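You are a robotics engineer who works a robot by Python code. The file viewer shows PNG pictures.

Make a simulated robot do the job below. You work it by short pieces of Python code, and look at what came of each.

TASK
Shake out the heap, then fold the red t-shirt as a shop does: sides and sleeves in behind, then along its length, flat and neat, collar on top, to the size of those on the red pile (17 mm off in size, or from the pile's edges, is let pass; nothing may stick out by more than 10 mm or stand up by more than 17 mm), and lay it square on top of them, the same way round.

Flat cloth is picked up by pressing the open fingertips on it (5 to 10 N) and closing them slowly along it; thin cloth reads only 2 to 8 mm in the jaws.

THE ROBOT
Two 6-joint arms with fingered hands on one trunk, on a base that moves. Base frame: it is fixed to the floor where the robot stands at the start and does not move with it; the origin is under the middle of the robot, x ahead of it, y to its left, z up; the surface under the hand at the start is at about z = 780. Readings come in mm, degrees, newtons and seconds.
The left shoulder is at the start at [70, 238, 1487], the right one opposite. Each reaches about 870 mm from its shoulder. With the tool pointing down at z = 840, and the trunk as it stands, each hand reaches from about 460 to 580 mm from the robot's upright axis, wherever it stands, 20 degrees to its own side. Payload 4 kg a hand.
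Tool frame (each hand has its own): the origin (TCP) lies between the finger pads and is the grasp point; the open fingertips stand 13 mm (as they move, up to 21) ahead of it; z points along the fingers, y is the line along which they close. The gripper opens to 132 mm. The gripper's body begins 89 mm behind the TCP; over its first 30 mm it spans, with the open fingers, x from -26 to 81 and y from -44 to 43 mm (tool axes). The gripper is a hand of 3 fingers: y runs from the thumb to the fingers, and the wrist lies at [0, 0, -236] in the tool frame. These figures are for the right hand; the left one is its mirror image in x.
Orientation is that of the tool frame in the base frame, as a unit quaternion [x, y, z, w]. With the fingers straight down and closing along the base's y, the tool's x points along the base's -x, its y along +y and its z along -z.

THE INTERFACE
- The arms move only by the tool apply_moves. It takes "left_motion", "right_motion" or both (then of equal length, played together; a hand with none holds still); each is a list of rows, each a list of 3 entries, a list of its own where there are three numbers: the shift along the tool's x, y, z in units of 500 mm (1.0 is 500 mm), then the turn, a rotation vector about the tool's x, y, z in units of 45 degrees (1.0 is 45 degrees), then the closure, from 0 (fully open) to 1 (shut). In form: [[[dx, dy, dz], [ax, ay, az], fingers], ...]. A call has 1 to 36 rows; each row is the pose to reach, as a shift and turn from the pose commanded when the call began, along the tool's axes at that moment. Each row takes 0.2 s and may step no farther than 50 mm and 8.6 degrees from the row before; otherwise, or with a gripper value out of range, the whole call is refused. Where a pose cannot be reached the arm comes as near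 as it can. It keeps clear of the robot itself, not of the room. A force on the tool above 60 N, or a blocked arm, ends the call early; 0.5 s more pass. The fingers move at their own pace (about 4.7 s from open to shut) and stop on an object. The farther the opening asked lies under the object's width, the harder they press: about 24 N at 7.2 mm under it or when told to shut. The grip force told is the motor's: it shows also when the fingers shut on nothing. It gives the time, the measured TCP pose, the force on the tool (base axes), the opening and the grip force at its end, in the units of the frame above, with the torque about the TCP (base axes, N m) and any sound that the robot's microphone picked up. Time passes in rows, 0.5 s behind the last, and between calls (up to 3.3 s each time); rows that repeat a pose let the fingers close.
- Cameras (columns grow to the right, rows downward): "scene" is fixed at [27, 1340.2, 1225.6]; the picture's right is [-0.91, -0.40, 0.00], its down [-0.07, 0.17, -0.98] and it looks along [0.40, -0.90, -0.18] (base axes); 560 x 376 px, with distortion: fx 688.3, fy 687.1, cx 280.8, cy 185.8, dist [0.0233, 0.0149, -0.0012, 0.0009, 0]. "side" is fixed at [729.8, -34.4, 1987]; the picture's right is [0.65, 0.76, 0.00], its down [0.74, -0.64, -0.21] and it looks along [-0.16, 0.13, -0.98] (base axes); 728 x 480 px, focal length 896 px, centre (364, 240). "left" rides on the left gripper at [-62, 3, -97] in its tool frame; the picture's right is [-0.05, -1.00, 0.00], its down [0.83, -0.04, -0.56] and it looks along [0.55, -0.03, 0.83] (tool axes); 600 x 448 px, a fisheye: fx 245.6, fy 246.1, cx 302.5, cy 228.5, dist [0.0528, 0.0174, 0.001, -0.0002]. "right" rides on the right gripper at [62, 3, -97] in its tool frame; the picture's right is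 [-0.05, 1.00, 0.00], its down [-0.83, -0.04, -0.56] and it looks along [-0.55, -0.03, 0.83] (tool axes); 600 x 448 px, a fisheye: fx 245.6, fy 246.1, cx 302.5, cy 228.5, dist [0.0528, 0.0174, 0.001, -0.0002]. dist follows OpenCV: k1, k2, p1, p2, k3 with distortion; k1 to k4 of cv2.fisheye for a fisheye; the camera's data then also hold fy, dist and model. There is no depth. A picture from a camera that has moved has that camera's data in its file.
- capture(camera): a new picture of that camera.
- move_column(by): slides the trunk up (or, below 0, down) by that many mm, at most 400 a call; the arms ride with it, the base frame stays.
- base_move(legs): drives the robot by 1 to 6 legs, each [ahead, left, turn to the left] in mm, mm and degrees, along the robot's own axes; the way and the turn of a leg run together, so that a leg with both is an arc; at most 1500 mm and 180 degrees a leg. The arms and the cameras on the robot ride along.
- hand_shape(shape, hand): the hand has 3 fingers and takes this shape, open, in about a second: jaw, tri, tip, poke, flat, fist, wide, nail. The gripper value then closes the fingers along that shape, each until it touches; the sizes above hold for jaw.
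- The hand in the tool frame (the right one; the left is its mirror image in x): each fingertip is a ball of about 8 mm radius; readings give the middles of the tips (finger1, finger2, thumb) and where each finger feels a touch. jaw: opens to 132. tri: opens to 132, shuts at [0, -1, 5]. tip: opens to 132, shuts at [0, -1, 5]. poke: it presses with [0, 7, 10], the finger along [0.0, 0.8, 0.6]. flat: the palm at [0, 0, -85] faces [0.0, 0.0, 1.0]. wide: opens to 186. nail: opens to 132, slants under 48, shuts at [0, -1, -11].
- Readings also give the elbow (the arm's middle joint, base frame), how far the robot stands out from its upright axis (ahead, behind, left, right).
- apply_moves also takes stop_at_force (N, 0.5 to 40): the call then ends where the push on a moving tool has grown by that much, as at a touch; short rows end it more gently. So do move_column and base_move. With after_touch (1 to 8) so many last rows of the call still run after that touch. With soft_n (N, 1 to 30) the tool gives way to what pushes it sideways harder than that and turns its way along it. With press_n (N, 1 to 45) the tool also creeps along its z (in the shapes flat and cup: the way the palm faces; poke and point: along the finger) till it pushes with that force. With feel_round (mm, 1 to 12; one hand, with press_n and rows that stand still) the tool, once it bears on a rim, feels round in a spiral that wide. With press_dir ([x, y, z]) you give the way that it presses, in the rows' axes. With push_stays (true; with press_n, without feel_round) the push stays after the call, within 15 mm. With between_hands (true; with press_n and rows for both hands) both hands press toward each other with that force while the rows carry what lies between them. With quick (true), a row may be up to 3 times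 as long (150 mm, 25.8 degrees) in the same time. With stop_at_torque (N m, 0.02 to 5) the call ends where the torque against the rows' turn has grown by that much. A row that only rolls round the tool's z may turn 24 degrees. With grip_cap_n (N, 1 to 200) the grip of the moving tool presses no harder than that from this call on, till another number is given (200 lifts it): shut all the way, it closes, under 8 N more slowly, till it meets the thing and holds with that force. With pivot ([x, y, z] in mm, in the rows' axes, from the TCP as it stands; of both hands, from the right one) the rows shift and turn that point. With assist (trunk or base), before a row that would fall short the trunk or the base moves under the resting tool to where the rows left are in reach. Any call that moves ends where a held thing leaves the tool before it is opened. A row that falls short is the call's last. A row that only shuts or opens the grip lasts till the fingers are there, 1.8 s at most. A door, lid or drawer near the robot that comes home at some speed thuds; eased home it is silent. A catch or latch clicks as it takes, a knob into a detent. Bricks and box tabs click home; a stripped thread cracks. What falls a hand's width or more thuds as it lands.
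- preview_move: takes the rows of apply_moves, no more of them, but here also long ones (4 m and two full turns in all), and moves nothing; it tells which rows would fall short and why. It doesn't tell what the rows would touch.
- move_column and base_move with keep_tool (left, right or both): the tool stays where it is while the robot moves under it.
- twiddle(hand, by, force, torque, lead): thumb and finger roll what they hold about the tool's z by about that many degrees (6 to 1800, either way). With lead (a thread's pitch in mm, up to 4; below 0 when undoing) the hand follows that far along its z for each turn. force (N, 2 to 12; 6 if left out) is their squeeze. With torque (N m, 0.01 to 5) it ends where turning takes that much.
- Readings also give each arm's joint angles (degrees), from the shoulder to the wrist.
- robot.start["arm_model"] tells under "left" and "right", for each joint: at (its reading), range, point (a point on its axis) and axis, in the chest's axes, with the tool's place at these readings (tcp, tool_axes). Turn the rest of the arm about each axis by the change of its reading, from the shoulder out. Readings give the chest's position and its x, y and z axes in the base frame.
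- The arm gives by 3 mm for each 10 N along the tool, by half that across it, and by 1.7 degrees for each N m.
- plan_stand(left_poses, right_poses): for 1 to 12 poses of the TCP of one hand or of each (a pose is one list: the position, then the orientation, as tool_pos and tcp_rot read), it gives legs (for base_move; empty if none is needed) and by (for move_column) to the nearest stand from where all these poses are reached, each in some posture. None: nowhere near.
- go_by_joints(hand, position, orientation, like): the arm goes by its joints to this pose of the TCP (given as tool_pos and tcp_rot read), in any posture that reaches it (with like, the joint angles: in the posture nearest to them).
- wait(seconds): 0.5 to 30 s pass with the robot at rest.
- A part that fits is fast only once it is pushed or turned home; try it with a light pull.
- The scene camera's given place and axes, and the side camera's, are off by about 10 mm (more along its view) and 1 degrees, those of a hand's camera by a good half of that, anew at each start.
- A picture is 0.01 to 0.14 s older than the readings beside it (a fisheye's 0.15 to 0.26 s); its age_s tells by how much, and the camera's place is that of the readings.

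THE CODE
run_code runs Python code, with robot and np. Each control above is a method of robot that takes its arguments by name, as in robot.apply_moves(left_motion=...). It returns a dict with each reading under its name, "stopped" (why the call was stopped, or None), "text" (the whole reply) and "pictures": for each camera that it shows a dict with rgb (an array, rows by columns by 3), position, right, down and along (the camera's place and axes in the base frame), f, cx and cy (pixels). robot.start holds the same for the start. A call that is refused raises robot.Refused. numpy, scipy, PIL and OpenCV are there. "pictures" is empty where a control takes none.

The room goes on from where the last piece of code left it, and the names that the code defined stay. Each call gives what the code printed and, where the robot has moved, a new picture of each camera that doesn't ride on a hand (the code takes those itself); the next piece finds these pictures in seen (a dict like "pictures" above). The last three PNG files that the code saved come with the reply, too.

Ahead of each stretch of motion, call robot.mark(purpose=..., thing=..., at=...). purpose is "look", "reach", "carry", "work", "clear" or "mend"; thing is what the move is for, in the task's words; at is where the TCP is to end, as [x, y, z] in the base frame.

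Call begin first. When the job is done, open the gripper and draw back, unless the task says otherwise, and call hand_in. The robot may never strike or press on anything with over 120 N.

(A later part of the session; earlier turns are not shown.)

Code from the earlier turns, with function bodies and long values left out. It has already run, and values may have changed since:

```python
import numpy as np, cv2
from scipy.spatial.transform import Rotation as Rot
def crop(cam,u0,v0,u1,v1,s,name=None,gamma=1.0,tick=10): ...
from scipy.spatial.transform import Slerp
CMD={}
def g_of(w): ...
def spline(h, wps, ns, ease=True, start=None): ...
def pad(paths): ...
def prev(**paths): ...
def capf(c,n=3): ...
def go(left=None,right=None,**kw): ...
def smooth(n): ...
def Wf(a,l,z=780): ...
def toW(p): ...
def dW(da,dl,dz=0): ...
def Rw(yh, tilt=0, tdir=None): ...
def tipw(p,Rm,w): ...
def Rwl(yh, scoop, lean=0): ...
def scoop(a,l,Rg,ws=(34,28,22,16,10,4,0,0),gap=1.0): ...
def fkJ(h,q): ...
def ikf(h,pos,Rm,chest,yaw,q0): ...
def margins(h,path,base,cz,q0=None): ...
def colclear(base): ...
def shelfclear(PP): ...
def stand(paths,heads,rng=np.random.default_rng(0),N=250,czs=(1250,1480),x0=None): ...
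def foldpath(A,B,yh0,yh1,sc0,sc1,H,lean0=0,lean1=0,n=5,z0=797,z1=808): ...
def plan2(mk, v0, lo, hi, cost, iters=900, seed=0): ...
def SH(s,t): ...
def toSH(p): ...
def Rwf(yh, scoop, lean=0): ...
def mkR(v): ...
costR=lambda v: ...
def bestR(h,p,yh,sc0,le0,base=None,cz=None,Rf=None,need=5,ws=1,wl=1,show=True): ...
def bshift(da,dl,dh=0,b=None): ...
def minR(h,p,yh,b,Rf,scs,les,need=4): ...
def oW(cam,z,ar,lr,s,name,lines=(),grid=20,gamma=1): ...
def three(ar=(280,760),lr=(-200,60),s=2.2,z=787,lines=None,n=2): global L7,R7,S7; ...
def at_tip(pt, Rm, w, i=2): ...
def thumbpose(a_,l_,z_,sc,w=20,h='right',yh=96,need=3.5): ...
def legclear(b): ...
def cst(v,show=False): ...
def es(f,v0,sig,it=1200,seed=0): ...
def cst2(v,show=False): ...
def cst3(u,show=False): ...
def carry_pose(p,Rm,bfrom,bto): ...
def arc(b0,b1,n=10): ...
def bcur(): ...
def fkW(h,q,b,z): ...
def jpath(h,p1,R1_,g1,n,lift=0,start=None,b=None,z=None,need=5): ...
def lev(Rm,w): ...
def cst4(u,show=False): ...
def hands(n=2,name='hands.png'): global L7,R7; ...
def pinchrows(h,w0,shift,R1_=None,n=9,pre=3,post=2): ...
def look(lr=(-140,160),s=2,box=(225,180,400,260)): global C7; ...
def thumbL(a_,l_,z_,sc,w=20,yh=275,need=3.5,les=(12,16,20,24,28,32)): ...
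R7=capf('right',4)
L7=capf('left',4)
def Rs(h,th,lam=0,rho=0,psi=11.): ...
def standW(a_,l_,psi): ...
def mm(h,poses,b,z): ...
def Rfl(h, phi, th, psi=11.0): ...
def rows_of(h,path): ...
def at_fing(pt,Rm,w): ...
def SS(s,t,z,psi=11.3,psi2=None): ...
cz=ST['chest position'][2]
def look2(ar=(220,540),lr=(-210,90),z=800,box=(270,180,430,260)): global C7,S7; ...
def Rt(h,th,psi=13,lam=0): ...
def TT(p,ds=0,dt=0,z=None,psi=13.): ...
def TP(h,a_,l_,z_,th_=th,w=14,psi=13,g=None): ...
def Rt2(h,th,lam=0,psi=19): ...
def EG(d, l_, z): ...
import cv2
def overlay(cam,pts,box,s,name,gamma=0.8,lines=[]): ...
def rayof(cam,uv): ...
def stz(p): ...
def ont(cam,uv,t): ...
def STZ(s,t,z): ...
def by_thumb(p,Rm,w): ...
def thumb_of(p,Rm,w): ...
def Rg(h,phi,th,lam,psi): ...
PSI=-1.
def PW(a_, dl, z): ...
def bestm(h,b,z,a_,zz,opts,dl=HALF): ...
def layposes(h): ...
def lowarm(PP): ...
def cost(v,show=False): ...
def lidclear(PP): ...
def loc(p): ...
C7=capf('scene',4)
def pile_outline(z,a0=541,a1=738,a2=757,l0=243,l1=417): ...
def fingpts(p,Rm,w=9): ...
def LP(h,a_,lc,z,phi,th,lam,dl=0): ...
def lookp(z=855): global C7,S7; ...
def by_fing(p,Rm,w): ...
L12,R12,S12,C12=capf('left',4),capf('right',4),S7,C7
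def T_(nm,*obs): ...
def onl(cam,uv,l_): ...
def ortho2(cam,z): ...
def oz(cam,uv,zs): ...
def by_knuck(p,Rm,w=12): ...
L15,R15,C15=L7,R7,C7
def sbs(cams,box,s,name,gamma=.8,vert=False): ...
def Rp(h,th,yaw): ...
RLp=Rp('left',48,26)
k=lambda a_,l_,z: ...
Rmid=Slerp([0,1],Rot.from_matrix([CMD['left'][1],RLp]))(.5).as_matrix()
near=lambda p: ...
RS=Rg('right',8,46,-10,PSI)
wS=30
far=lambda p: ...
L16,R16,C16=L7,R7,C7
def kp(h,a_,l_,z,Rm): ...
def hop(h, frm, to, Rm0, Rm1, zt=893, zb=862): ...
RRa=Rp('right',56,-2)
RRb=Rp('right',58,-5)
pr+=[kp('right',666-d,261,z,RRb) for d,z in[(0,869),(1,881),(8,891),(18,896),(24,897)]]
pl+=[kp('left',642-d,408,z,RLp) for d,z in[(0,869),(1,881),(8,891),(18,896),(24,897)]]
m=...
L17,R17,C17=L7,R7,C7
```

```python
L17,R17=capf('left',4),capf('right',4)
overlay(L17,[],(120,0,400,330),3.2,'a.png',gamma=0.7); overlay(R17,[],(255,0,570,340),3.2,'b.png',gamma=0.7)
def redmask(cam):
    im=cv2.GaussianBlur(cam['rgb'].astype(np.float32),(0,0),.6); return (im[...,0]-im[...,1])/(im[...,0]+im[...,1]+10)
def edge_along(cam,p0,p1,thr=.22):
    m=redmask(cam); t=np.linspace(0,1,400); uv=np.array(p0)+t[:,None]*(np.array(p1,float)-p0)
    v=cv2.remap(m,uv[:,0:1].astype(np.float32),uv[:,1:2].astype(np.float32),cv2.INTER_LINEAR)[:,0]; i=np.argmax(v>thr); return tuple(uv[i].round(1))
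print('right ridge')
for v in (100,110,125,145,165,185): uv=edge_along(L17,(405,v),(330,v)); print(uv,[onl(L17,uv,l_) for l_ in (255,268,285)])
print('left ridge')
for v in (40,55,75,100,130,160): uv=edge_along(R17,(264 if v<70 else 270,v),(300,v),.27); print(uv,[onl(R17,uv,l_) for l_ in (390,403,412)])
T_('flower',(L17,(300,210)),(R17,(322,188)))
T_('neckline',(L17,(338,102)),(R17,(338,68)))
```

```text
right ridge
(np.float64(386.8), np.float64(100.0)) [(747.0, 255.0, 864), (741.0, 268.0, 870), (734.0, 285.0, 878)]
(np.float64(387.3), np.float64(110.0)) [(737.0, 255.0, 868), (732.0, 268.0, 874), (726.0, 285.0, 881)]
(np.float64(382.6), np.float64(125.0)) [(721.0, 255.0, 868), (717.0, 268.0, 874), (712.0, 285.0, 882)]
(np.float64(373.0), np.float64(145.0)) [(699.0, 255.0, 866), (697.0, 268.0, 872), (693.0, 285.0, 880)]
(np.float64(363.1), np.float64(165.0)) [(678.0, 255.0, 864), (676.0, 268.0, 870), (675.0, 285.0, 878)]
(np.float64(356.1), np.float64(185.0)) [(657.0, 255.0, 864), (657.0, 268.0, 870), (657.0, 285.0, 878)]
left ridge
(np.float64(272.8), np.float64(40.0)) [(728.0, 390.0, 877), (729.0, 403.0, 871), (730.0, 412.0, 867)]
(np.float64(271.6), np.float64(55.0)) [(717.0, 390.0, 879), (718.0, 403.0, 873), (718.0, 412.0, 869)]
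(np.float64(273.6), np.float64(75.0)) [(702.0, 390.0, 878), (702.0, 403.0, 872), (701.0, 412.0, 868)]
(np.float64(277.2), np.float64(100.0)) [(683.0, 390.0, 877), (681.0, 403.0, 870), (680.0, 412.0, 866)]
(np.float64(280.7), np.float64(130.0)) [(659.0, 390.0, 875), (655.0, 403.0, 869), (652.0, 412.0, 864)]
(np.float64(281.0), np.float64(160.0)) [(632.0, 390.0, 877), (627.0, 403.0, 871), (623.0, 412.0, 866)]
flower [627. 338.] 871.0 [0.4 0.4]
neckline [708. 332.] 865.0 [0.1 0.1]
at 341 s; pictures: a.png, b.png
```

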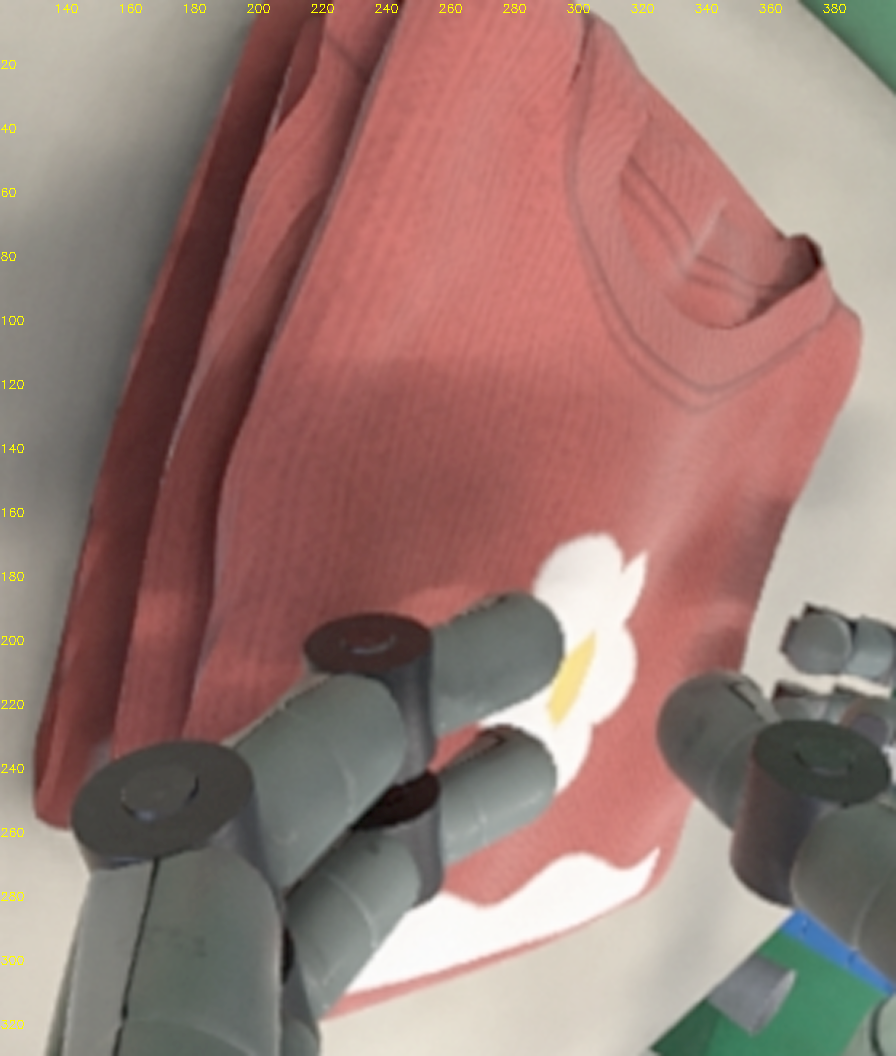

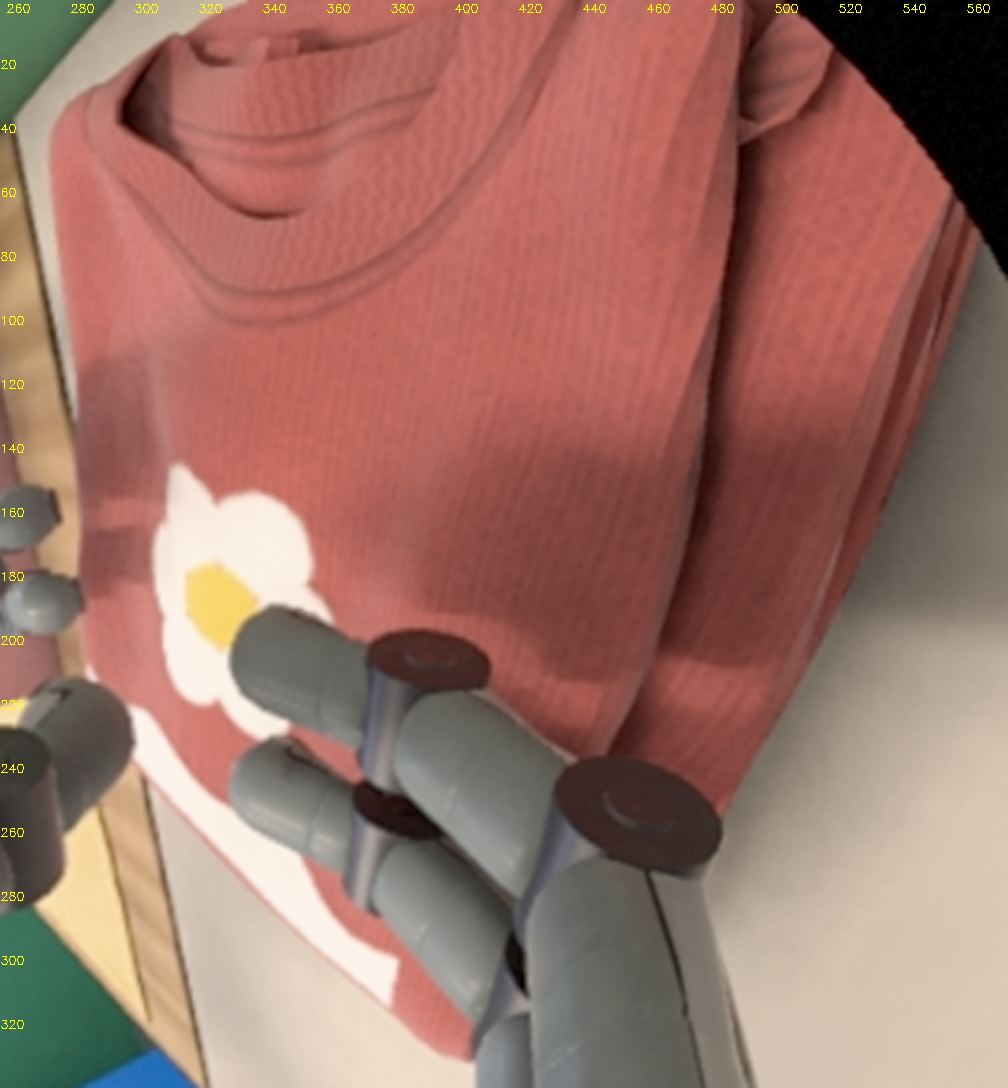

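```python
for h,pts,opts in(('left',[(585,406),(572,368),(572,335),(625,352),(665,352)],[(48,26),(50,15),(54,15),(56,5)]),('right',[(578,264),(578,290),(625,295)],[(60,-14),(64,-14),(66,-22),(70,-25)])):
  for th,yaw in opts:
    out=[]
    for a_,l_ in pts:
        Rm=Rp(h,th,yaw); m,PP,Q=mm(h,[(by_knuck(Wf(a_,l_,z),Rm,14),Rm) for z in(862,893)],bcur(),cz); out.append((round(m.min()),round(lidclear(PP)),round(lowarm(PP))))
    print(h,th,yaw,out)
```

```text
left 48 26 [(16, 115, 127), (14, 151, 116), (10, 177, 114), (18, 136, 137), (22, 123, 154)]
left 50 15 [(10, 86, 136), (9, 123, 127), (9, 150, 124), (14, 112, 146), (18, 104, 169)]
left 54 15 [(12, 79, 133), (11, 115, 123), (11, 141, 120), (15, 102, 142), (19, 92, 166)]
left 56 5 [(6, 52, 145), (6, 90, 132), (6, 118, 128), (10, 84, 157), (9, 81, 170)]
right 60 -14 [(5, 461, 106), (-6, 435, 110), (10, 429, 122)]
right 64 -14 [(10, 468, 100), (-1, 442, 104), (13, 436, 117)]
right 66 -22 [(16, 464, 104), (7, 438, 108), (20, 435, 125)]
right 70 -25 [(15, 467, 102), (13, 441, 106), (19, 438, 125)]
at 341 s; pictures: none, as the robot has not moved
```

```python
RRc=Rp('right',64,-20); RLq=Rp('left',50,22)
pl=spline('left',[kp('left',586,406,893,RLp)],[5])+[kp('left',586,406,z,RLp) for z in(883,873,865,862,862)]
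pr=spline('right',[kp('right',579,266,893,RRc)],[5])+[kp('right',579,266,z,RRc) for z in(883,873,865,862,862)]
pl+=hop('left',(586,406),(572,364),RLp,RLq,zt=890)+hop('left',(572,364),(575,322),RLq,RLq,zt=890)
pl+=[kp('left',575+d,322+d*.5,z,RLq) for d,z in[(0,869),(2,881),(12,891),(28,896),(38,897)]]
RV=Rg('right',10,55,-6,PSI)
pr+=spline('right',[kp('right',581,262,890,RRc),(Wf(620,215,930),Rp('right',60,-10),g_of(45)),(Wf(665,170,940),RV,g_of(80))],[3,6,7],start=pr[-1])
for h,p in(('left',pl),('right',pr)):
    m,PP,Q=margins(h,p,bcur(),cz); print(h,len(p),m.min().round(0),round(lidclear(PP))); assert m.min()>3
pp=pad({'left':pl,'right':pr})
def handpts(p,Rm,g):
    w=132*(1-g); k=(w-9)/2
    return np.vstack([fingpts(p,Rm,w),np.array(p)+np.array([[0,-10-k,3],[0,-28-k*.9,-14],[0,-38-k*.6,-47]])@Rm.T])
print('hand gap',min(np.linalg.norm(handpts(*a)[:,None]-handpts(*b)[None],axis=2).min() for a,b in zip(pp['left'],pp['right']))-18)
robot.mark(purpose='work',thing='folded red t-shirt: press the fold edge flat',at=[float(v) for v in pl[29][0]])
r=go(left=pl,right=pr)
lookp(); L18,R18,C18=L7,R7,C7
sbs([C17,C18],(100,180,225,235),10,'c.png',vert=True)
```

```text
left 35 9.0 98
right 26 13.0 461
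hand gap 31.672434778216463
t 348.6 stopped: None base [346.3, 76.8, -6.8] chest [352.3, 75.8, 1248.7]
  left [909.7, 28.7, 910.0] F [-2.6, 0.6, 0.1] w 13.0 gf 0.1 q [27, -5, 0, 84, 46, -100, 109]
  right [890.0, -118.9, 937.6] F [-1.2, 0.1, 0.0] w 79.7 gf 0.2 q [20, 14, 0, 96, 65, -90, 113]
  ! right off by [ 0.3 -0.9 -2.4]
at 349 s; pictures: scene, side, hands.png, o.png, c.png
```

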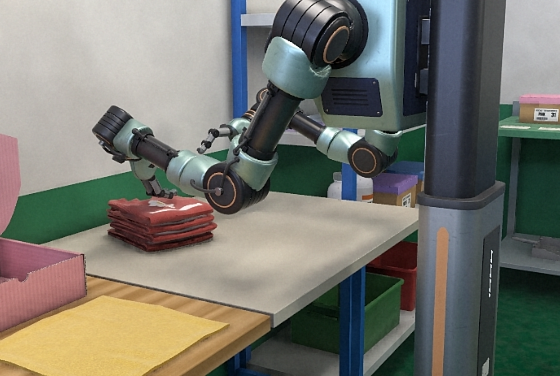

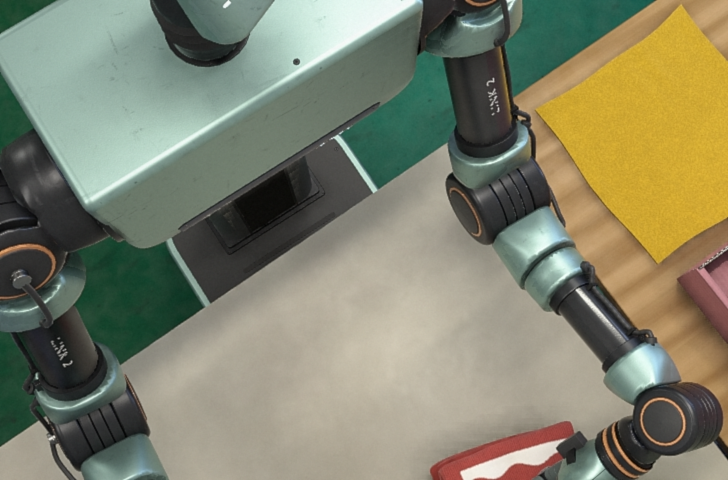

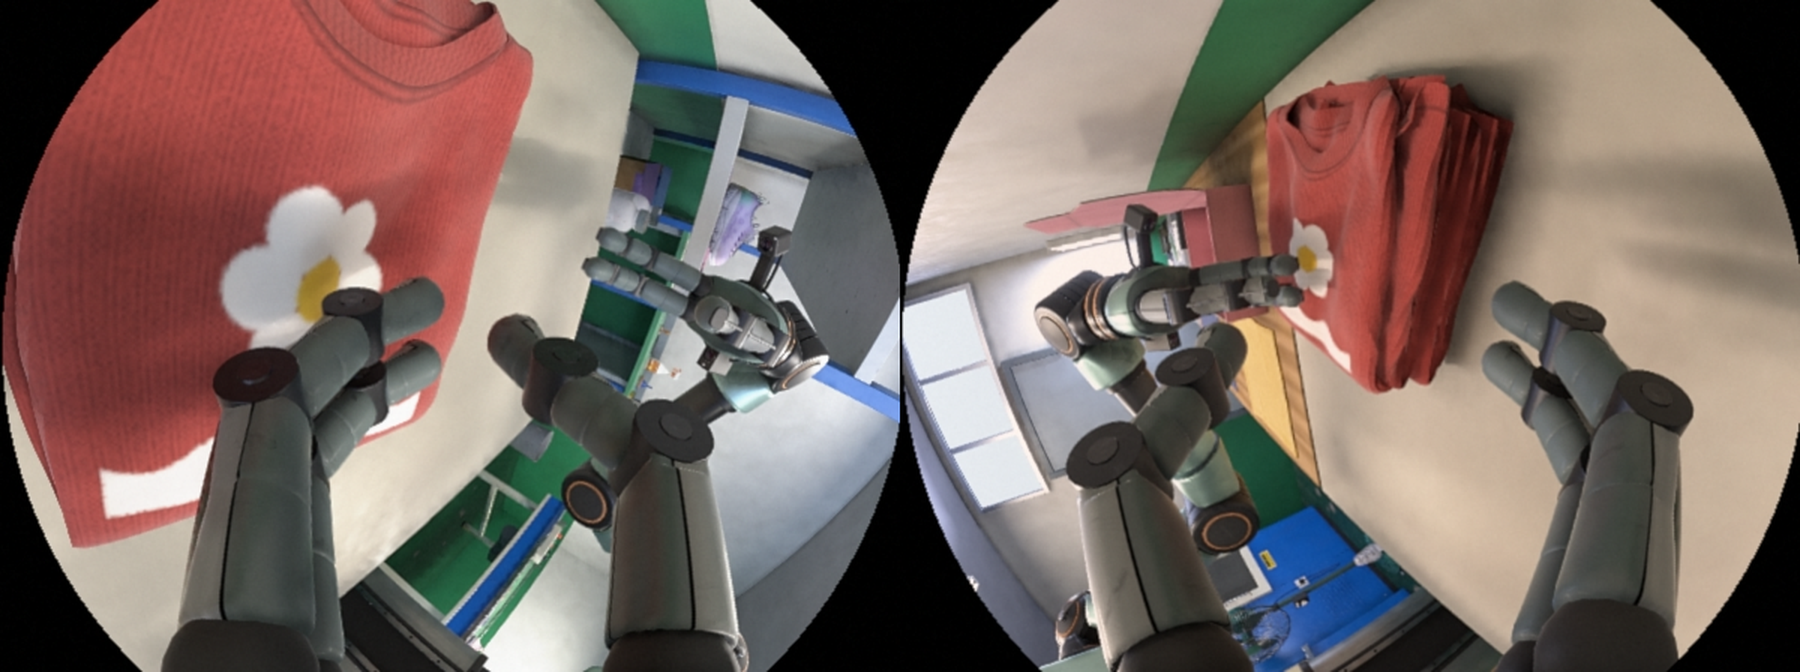

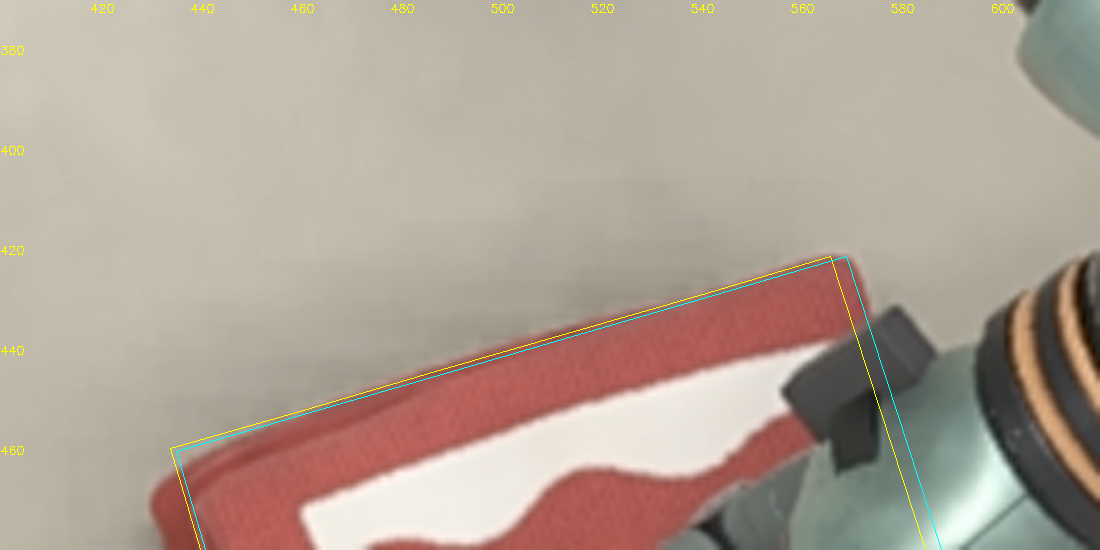

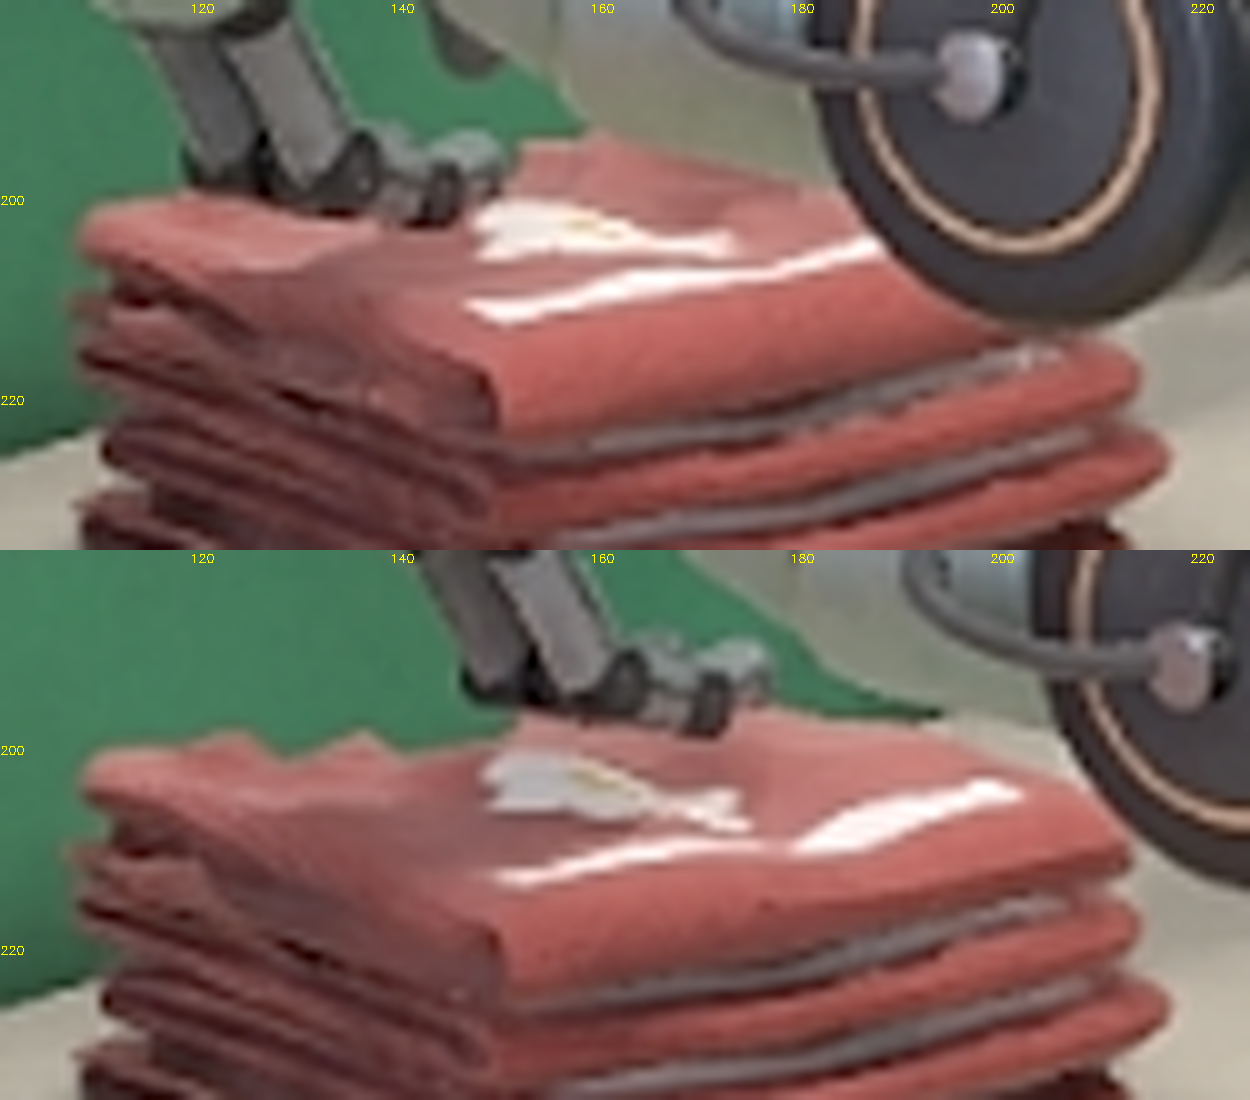

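```python
L18,R18=capf('left',4),capf('right',4)
print('right ridge (left cam)')
for v in (35,45,60,90,120,150,175,245,270): 
    uv=edge_along(L18,(375 if v<180 else 312,v),(250,v)); print(uv,[onl(L18,uv,l_) for l_ in (255,268,285)])
print('right ridge (scene)')
for uv in [(180,196.5),(186,196.7),(192,197),(198,200),(205,203)]: print(uv,[onl(C18,uv,l_) for l_ in (255,270,285)])
print('left ridge')
for v in (80,90,105,125,145): uv=edge_along(R18,(243,v),(270,v),.3); print(uv,[onl(R18,uv,l_) for l_ in (390,403,412)])
T_('flower',(L18,(212,192)),(R18,(272,173)))
overlay(R18,[],(230,35,425,275),4.6,'a.png',gamma=0.65); crop(C18,100,185,225,255,11,'c.png',gamma=.8)
```

```text
right ridge (left cam)
(np.float64(351.2), np.float64(35.0)) [(754.0, 255.0, 862), (745.0, 268.0, 871), (734.0, 285.0, 883)]
(np.float64(353.4), np.float64(45.0)) [(745.0, 255.0, 867), (737.0, 268.0, 875), (727.0, 285.0, 886)]
(np.float64(351.2), np.float64(60.0)) [(732.0, 255.0, 869), (726.0, 268.0, 877), (717.0, 285.0, 888)]
(np.float64(340.2), np.float64(90.0)) [(708.0, 255.0, 867), (704.0, 268.0, 876), (698.0, 285.0, 887)]
(np.float64(330.2), np.float64(120.0)) [(685.0, 255.0, 867), (682.0, 268.0, 875), (679.0, 285.0, 886)]
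(np.float64(320.2), np.float64(150.0)) [(662.0, 255.0, 866), (662.0, 268.0, 875), (661.0, 285.0, 886)]
(np.float64(314.5), np.float64(175.0)) [(644.0, 255.0, 868), (645.0, 268.0, 876), (646.0, 285.0, 887)]
(np.float64(312.0), np.float64(245.0)) [(595.0, 255.0, 883), (600.0, 268.0, 890), (607.0, 285.0, 899)]
(np.float64(284.5), np.float64(270.0)) [(564.0, 255.0, 866), (572.0, 268.0, 875), (582.0, 285.0, 886)]
right ridge (scene)
(180, 196.5) [(674.0, 255.0, 866), (651.0, 270.0, 872), (628.0, 285.0, 878)]
(186, 196.7) [(648.0, 255.0, 869), (626.0, 270.0, 875), (603.0, 285.0, 881)]
(192, 197) [(623.0, 255.0, 873), (601.0, 270.0, 879), (579.0, 285.0, 885)]
(198, 200) [(598.0, 255.0, 870), (577.0, 270.0, 875), (555.0, 285.0, 881)]
(205, 203) [(570.0, 255.0, 867), (549.0, 270.0, 873), (528.0, 285.0, 879)]
left ridge
(np.float64(246.1), np.float64(80.0)) [(727.0, 390.0, 878), (727.0, 403.0, 873), (727.0, 412.0, 869)]
(np.float64(245.3), np.float64(90.0)) [(715.0, 390.0, 879), (715.0, 403.0, 874), (714.0, 412.0, 870)]
(np.float64(245.8), np.float64(105.0)) [(697.0, 390.0, 878), (695.0, 403.0, 873), (694.0, 412.0, 869)]
(np.float64(246.7), np.float64(125.0)) [(671.0, 390.0, 877), (669.0, 403.0, 872), (667.0, 412.0, 868)]
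(np.float64(245.8), np.float64(145.0)) [(645.0, 390.0, 879), (641.0, 403.0, 874), (639.0, 412.0, 870)]
flower [625. 336.] 867.0 [2.4 2.4]
at 349 s; pictures: a.png, c.png
```

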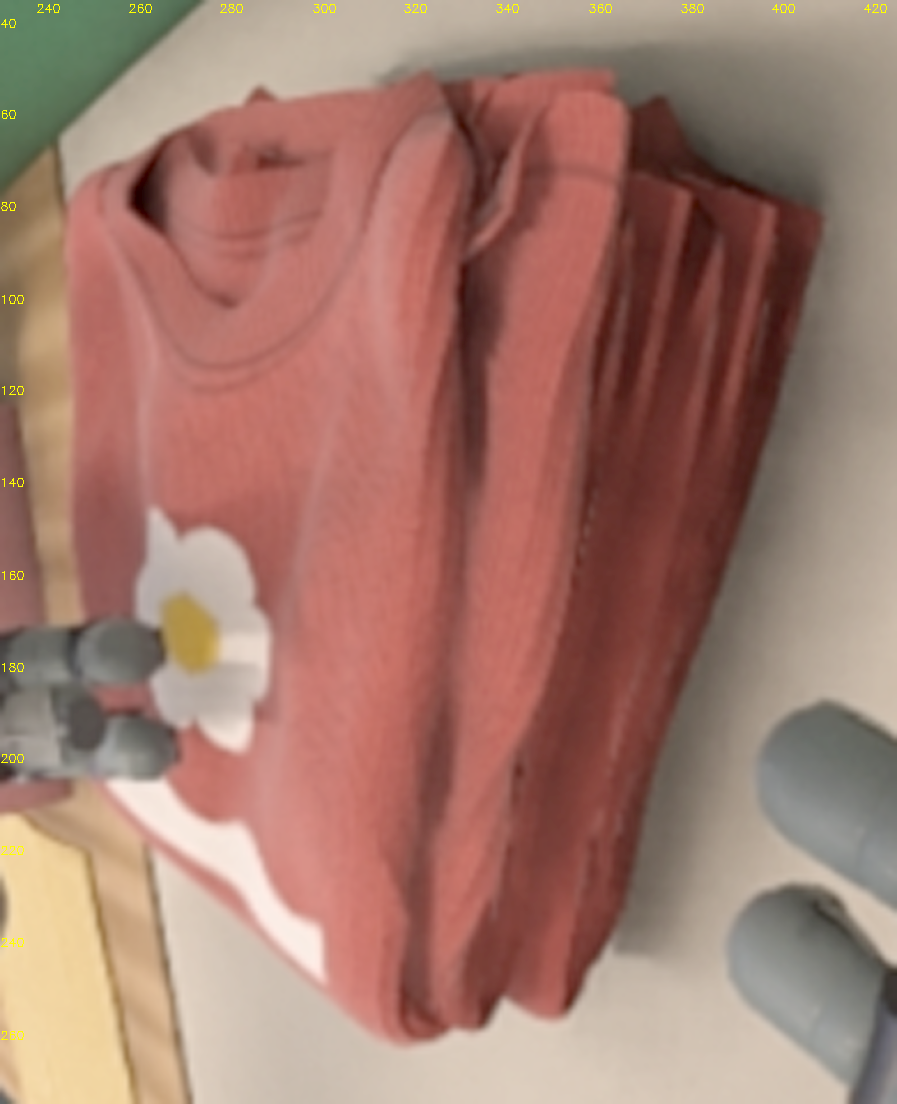

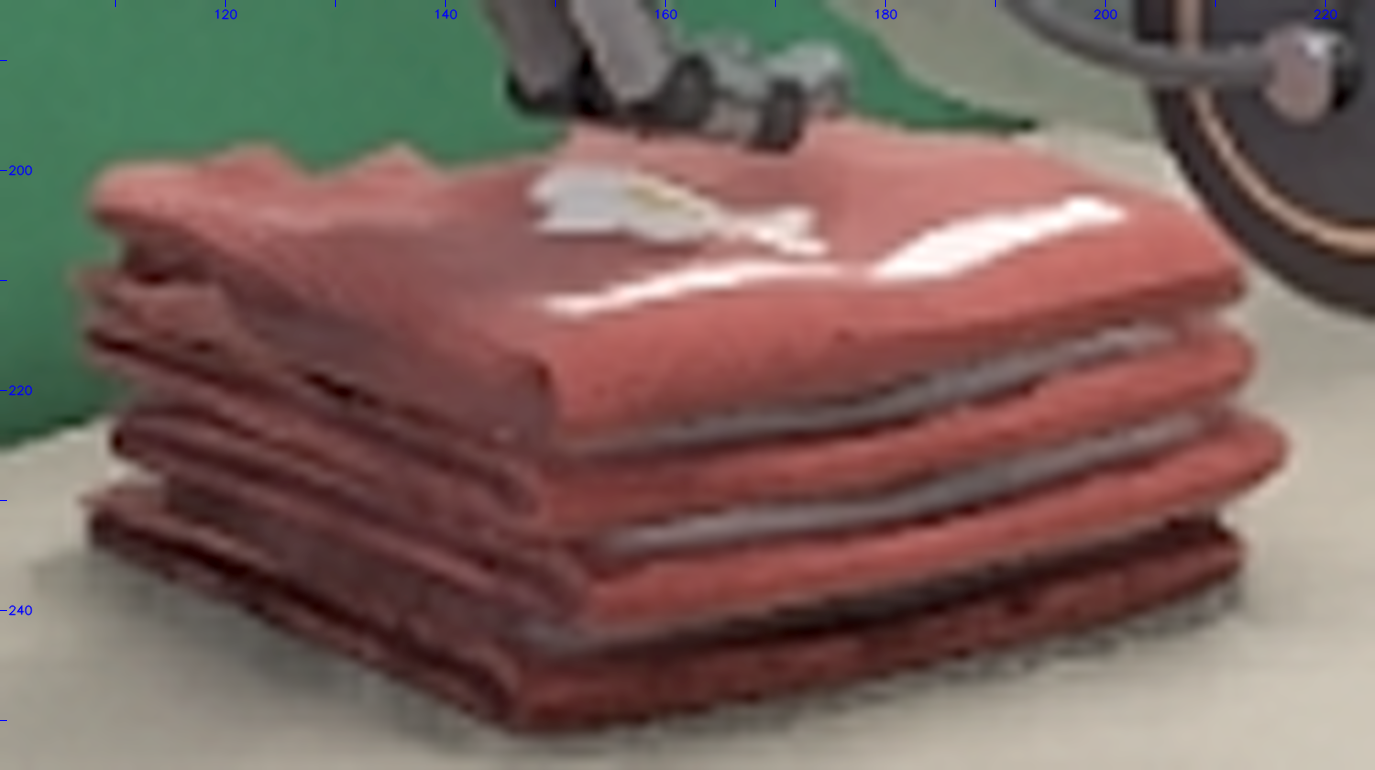

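```python
for uv in [(366,60),(364,85),(358,120),(356,150),(352,175),(343,205),(330,240),(326,258)]: print(uv,oz(R18,uv,(844,848,852)))
print('pile',[oz(R18,uv,(826,833)) for uv in [(379,77),(372,125),(345,215),(334,257)]])
T_('hem far right',(R18,(363,50)),(R16,(412,152)))
T_('hem crease corner',(R18,(364,57)),(R16,(419,168)))
T_('pile corner',(R18,(379,77)),(R12,(387,163)),(R15,(556,121)),(R16,(437,166)))
print('left edge',[oz(L17,uv,(844,848,852)) for uv in [(218,20),(201,50),(190,95),(172,145),(163,190),(155,235)]])
for th,yaw in [(48,10),(50,0),(50,15),(52,8)]:
    Rm=Rp('left',th,yaw); m,PP,Q=mm('left',[(by_knuck(Wf(610,l_,z),Rm,14),Rm) for l_,z in((290,893),(283,862))],bcur(),cz); print(th,yaw,m.round(0),Q.round(0))
```

```text
(366, 60) [(751.0, 237.0, 844), (750.0, 233.0, 848), (750.0, 230.0, 852)]
(364, 85) [(731.0, 236.0, 844), (731.0, 232.0, 848), (731.0, 228.0, 852)]
(358, 120) [(702.0, 237.0, 844), (703.0, 233.0, 848), (703.0, 229.0, 852)]
(356, 150) [(677.0, 234.0, 844), (678.0, 230.0, 848), (680.0, 226.0, 852)]
(352, 175) [(654.0, 233.0, 844), (656.0, 230.0, 848), (658.0, 226.0, 852)]
(343, 205) [(621.0, 238.0, 844), (624.0, 234.0, 848), (627.0, 230.0, 852)]
(330, 240) [(573.0, 247.0, 844), (577.0, 244.0, 848), (581.0, 240.0, 852)]
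(326, 258) [(547.0, 249.0, 844), (551.0, 245.0, 848), (556.0, 241.0, 852)]
pile [[(740.0, 237.0, 826), (739.0, 231.0, 833)], [(698.0, 236.0, 826), (699.0, 230.0, 833)], [(599.0, 249.0, 826), (605.0, 243.0, 833)], [(537.0, 253.0, 826), (545.0, 247.0, 833)]]
hem far right [758. 240.] 846.0 [0.3 0.3]
hem crease corner [752. 232.] 852.0 [0.3 0.3]
pile corner [745. 230.] 831.0 [5.6 5.3 4.8 6. ]
left edge [[(714.0, 423.0, 844), (712.0, 425.0, 848), (710.0, 426.0, 852)], [(696.0, 425.0, 844), (694.0, 427.0, 848), (693.0, 428.0, 852)], [(673.0, 422.0, 844), (672.0, 424.0, 848), (672.0, 426.0, 852)], [(647.0, 424.0, 844), (647.0, 425.0, 848), (647.0, 427.0, 852)], [(623.0, 423.0, 844), (624.0, 425.0, 848), (625.0, 426.0, 852)], [(597.0, 423.0, 844), (599.0, 425.0, 848), (601.0, 426.0, 852)]]
48 10 [ 1. -1.] [[  30.  -13.    0.   77.   39. -105.  100.]
 [  29.  -13.    0.   73.   38. -102.   97.]]
50 0 [6. 8.] [[  35.  -11.    0.   68.   43. -109.   92.]
 [  34.  -12.    0.   64.   41. -105.   89.]]
50 15 [ 1. -1.] [[  28.  -12.    0.   80.   40. -102.  104.]
 [  26.  -13.    0.   77.   39.  -99.  100.]]
52 8 [8. 6.] [[  31.  -11.    0.   74.   45. -105.   98.]
 [  30.  -11.    0.   70.   43. -101.   95.]]
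at 349 s; pictures: none, as the robot has not moved
```

```python
RT=Rp('right',48,-10); wT=36
def tp(a_,l_,z,w=wT,Rm=None):
    Rm=RT if Rm is None else Rm
    return (Wf(a_,l_,z)-Rm@np.array([0,w/2+6.5,5.]),Rm,g_of(w))
print([(*toW(q).round(0).tolist(),round(q[2])) for q in tipw(tp(655,240,853)[0],RT,wT-3)])
pl=spline('left',[kp('left',655,405,893,RLp),kp('left',656,406,862,RLp)],[6,6])
pr=spline('right',[tp(657,195,868,48),tp(657,214,853.5)],[7,5])
pr+=[tp(657,l_,z) for l_,z in[(218,853.5),(223,853.5),(228,853.5),(233,853.5),(238,853.5),(241,853.5),(241,857),(240,866),(238,878),(232,888)]]
pr+=spline('right',[tp(690,215,890)],[4],start=pr[-1])
for h,p in(('left',pl),('right',pr)):
    m,PP,Q=margins(h,p,bcur(),cz); print(h,len(p),m.min().round(0),round(lidclear(PP)),round(lowarm(PP))); assert m.min()>3
robot.mark(purpose='work',thing='folded red t-shirt: tuck in the right edge',at=[float(v) for v in pr[17][0]])
r=go(left=pl,right=pr)
lookp(); R19,L19,C19=capf('right',4),L7,C7
overlay(R19,[],(230,40,480,340),3.6,'a.png',gamma=0.65)
```

```text
[(643.0, 238.0, 853), (667.0, 242.0, 853), (650.0, 272.0, 891)]
left 12 16.0 75 142
right 26 16.0 480 126
t 354.8 stopped: None base [346.3, 76.8, -6.8] chest [351.7, 76.1, 1248.8]
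  left [977.3, 70.5, 876.2] F [-2.9, -0.2, 6.5] w 14.2 gf 0.1 q [36, 1, 0, 65, 48, -92, 103]
  right [934.1, -74.6, 909.6] F [-1.2, 0.2, -0.1] w 36.5 gf 0.1 q [32, 2, 0, 77, 51, -97, 109]
  ! left off by [ 0.2 -0.5  2.5]
at 355 s; pictures: scene, side, o.png, c.png, a.png
```

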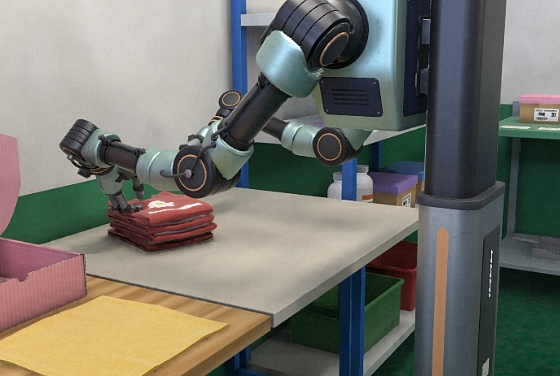

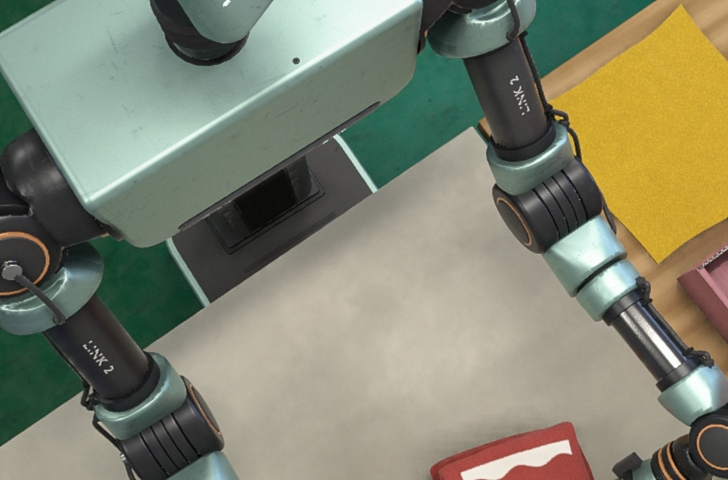

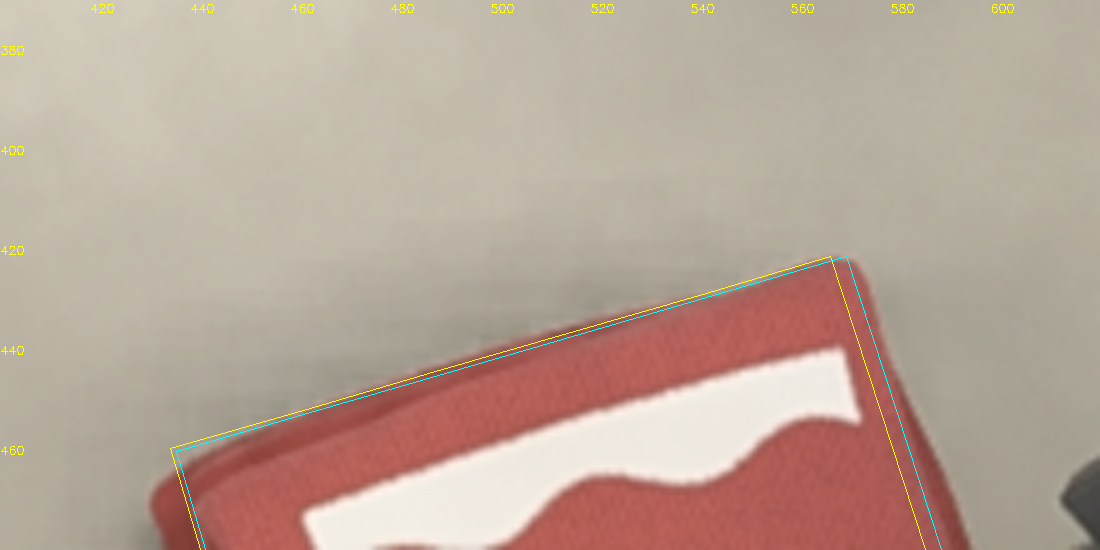

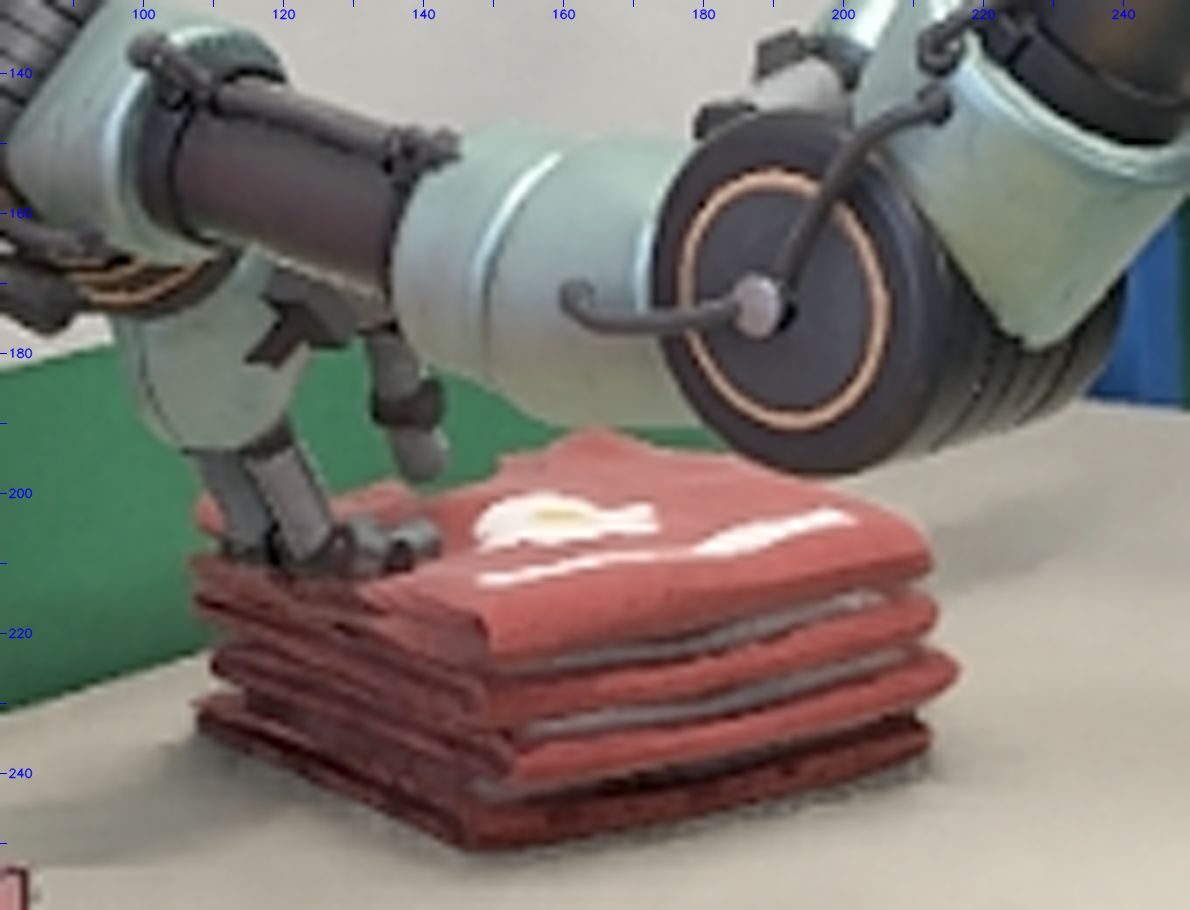

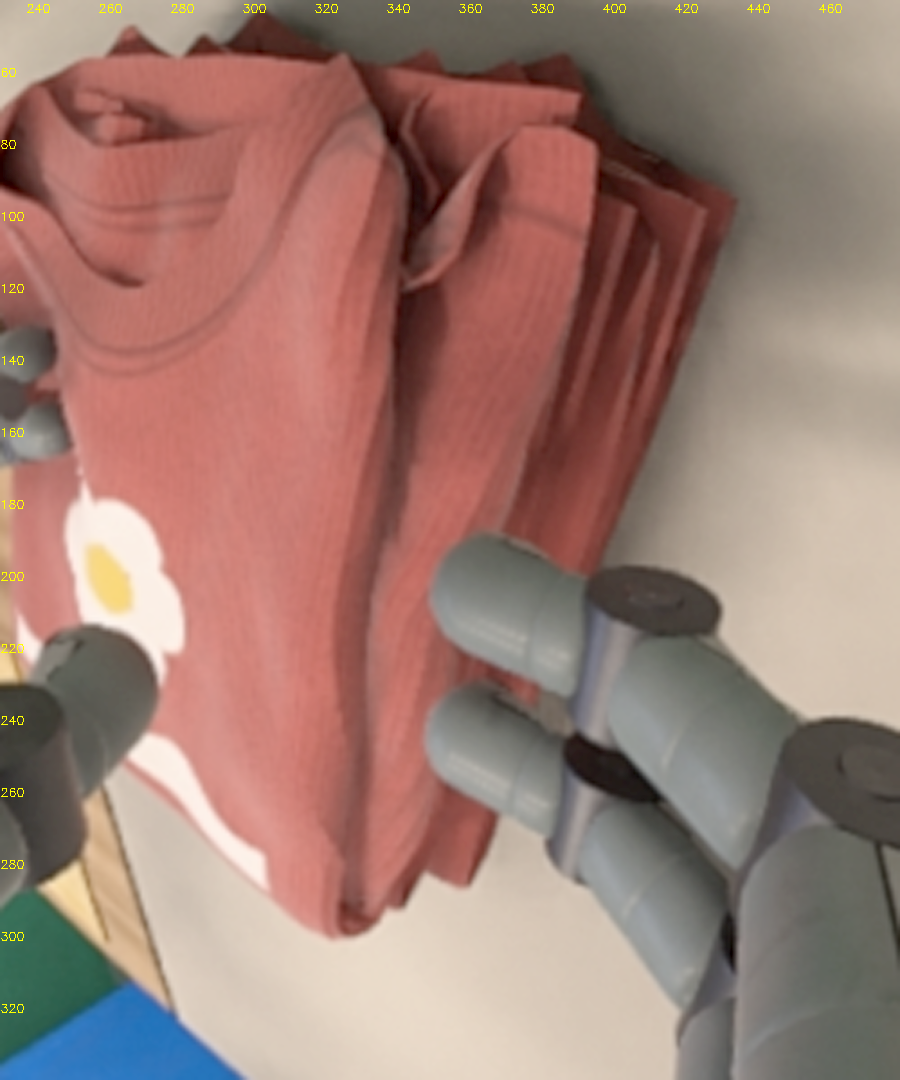

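```python
for uv in [(395,83),(393,110),(385,140),(375,170),(369,187),(358,215),(355,230),(348,262),(337,290)]: print('hem',uv,oz(R19,uv,(844,848,852)))
for uv in [(342,100),(339,140),(336,175),(330,215),(329,260)]: print('top',uv,oz(R19,uv,(858,863,868)))
print('pile',[oz(R19,uv,(826,833)) for uv in [(406,98),(391,155)]])
T_('hem crease corner',(R19,(394,81)),(R18,(365,58)))
for uv in [(163,190.5),(172,193.5),(180,194.5),(186,195.5)]: print(uv,[onl(C19,uv,l_) for l_ in (255,270,285)])
```

```text
hem (395, 83) [(750.0, 237.0, 844), (750.0, 234.0, 848), (751.0, 232.0, 852)]
hem (393, 110) [(735.0, 235.0, 844), (736.0, 232.0, 848), (737.0, 230.0, 852)]
hem (385, 140) [(716.0, 236.0, 844), (718.0, 233.0, 848), (719.0, 231.0, 852)]
hem (375, 170) [(695.0, 238.0, 844), (697.0, 236.0, 848), (699.0, 233.0, 852)]
hem (369, 187) [(681.0, 239.0, 844), (684.0, 237.0, 848), (686.0, 235.0, 852)]
hem (358, 215) [(655.0, 243.0, 844), (658.0, 241.0, 848), (662.0, 238.0, 852)]
hem (355, 230) [(640.0, 242.0, 844), (644.0, 240.0, 848), (648.0, 238.0, 852)]
hem (348, 262) [(604.0, 241.0, 844), (609.0, 239.0, 848), (614.0, 237.0, 852)]
hem (337, 290) [(556.0, 245.0, 844), (563.0, 243.0, 848), (569.0, 240.0, 852)]
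top (342, 100) [(735.0, 261.0, 858), (737.0, 257.0, 863), (738.0, 252.0, 868)]
top (339, 140) [(710.0, 259.0, 858), (713.0, 255.0, 863), (715.0, 251.0, 868)]
top (336, 175) [(686.0, 258.0, 858), (689.0, 254.0, 863), (693.0, 250.0, 868)]
top (330, 215) [(652.0, 258.0, 858), (657.0, 254.0, 863), (662.0, 250.0, 868)]
top (329, 260) [(607.0, 252.0, 858), (614.0, 248.0, 863), (621.0, 244.0, 868)]
pile [[(741.0, 237.0, 826), (742.0, 234.0, 833)], [(701.0, 238.0, 826), (704.0, 235.0, 833)]]
hem crease corner [752. 235.] 848.0 [0.3 0.3]
(163, 190.5) [(750.0, 255.0, 869), (726.0, 270.0, 875), (702.0, 285.0, 881)]
(172, 193.5) [(709.0, 255.0, 868), (686.0, 270.0, 874), (663.0, 285.0, 879)]
(180, 194.5) [(674.0, 255.0, 871), (651.0, 270.0, 877), (628.0, 285.0, 883)]
(186, 195.5) [(648.0, 255.0, 872), (626.0, 270.0, 878), (603.0, 285.0, 884)]
at 355 s; pictures: none, as the robot has not moved
```

```python
pr=spline('right',[tp(718,210,868),tp(723,215,853.5)],[4,4])
pr+=[tp(723,l_,z) for l_,z in[(219,853.5),(224,853.5),(229,853.5),(234,853.5),(239,853.5),(243,853.5),(243,857),(242,866),(241,878),(240,890)]]
RRa=Rp('right',56,-4)
pr+=spline('right',[kp('right',712,268,900,RRa)],[6],start=pr[-1])
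m,PP,Q=margins('right',pr,bcur(),cz); print(m.min().round(0)); assert m.min()>3
print([round(fingpts(p,Rm,132*(1-g))[:,2].min()-9) for p,Rm,g in pr[-8:]])
r=go(right=pr)
lookp(); R20,L20,C20=capf('right',4),L7,C7
overlay(R20,[],(270,50,560,330),3.6,'a.png',gamma=0.65)
```

```text
18.0
[870, 882, 884, 886, 887, 888, 890, 891]
t 360.1 stopped: None base [346.3, 76.8, -6.8] chest [351.8, 76.2, 1248.8]
  left [977.4, 70.6, 876.1] F [-2.7, -0.1, 6.2] w 14.4 gf 0.1 q [36, 1, 0, 65, 48, -92, 103]
  right [982.1, -19.9, 913.5] F [-1.4, 0.0, -0.1] w 13.7 gf 0.1 q [35, -3, 0, 68, 51, -85, 109]
at 360 s; pictures: scene, side, o.png, c.png, a.png
```

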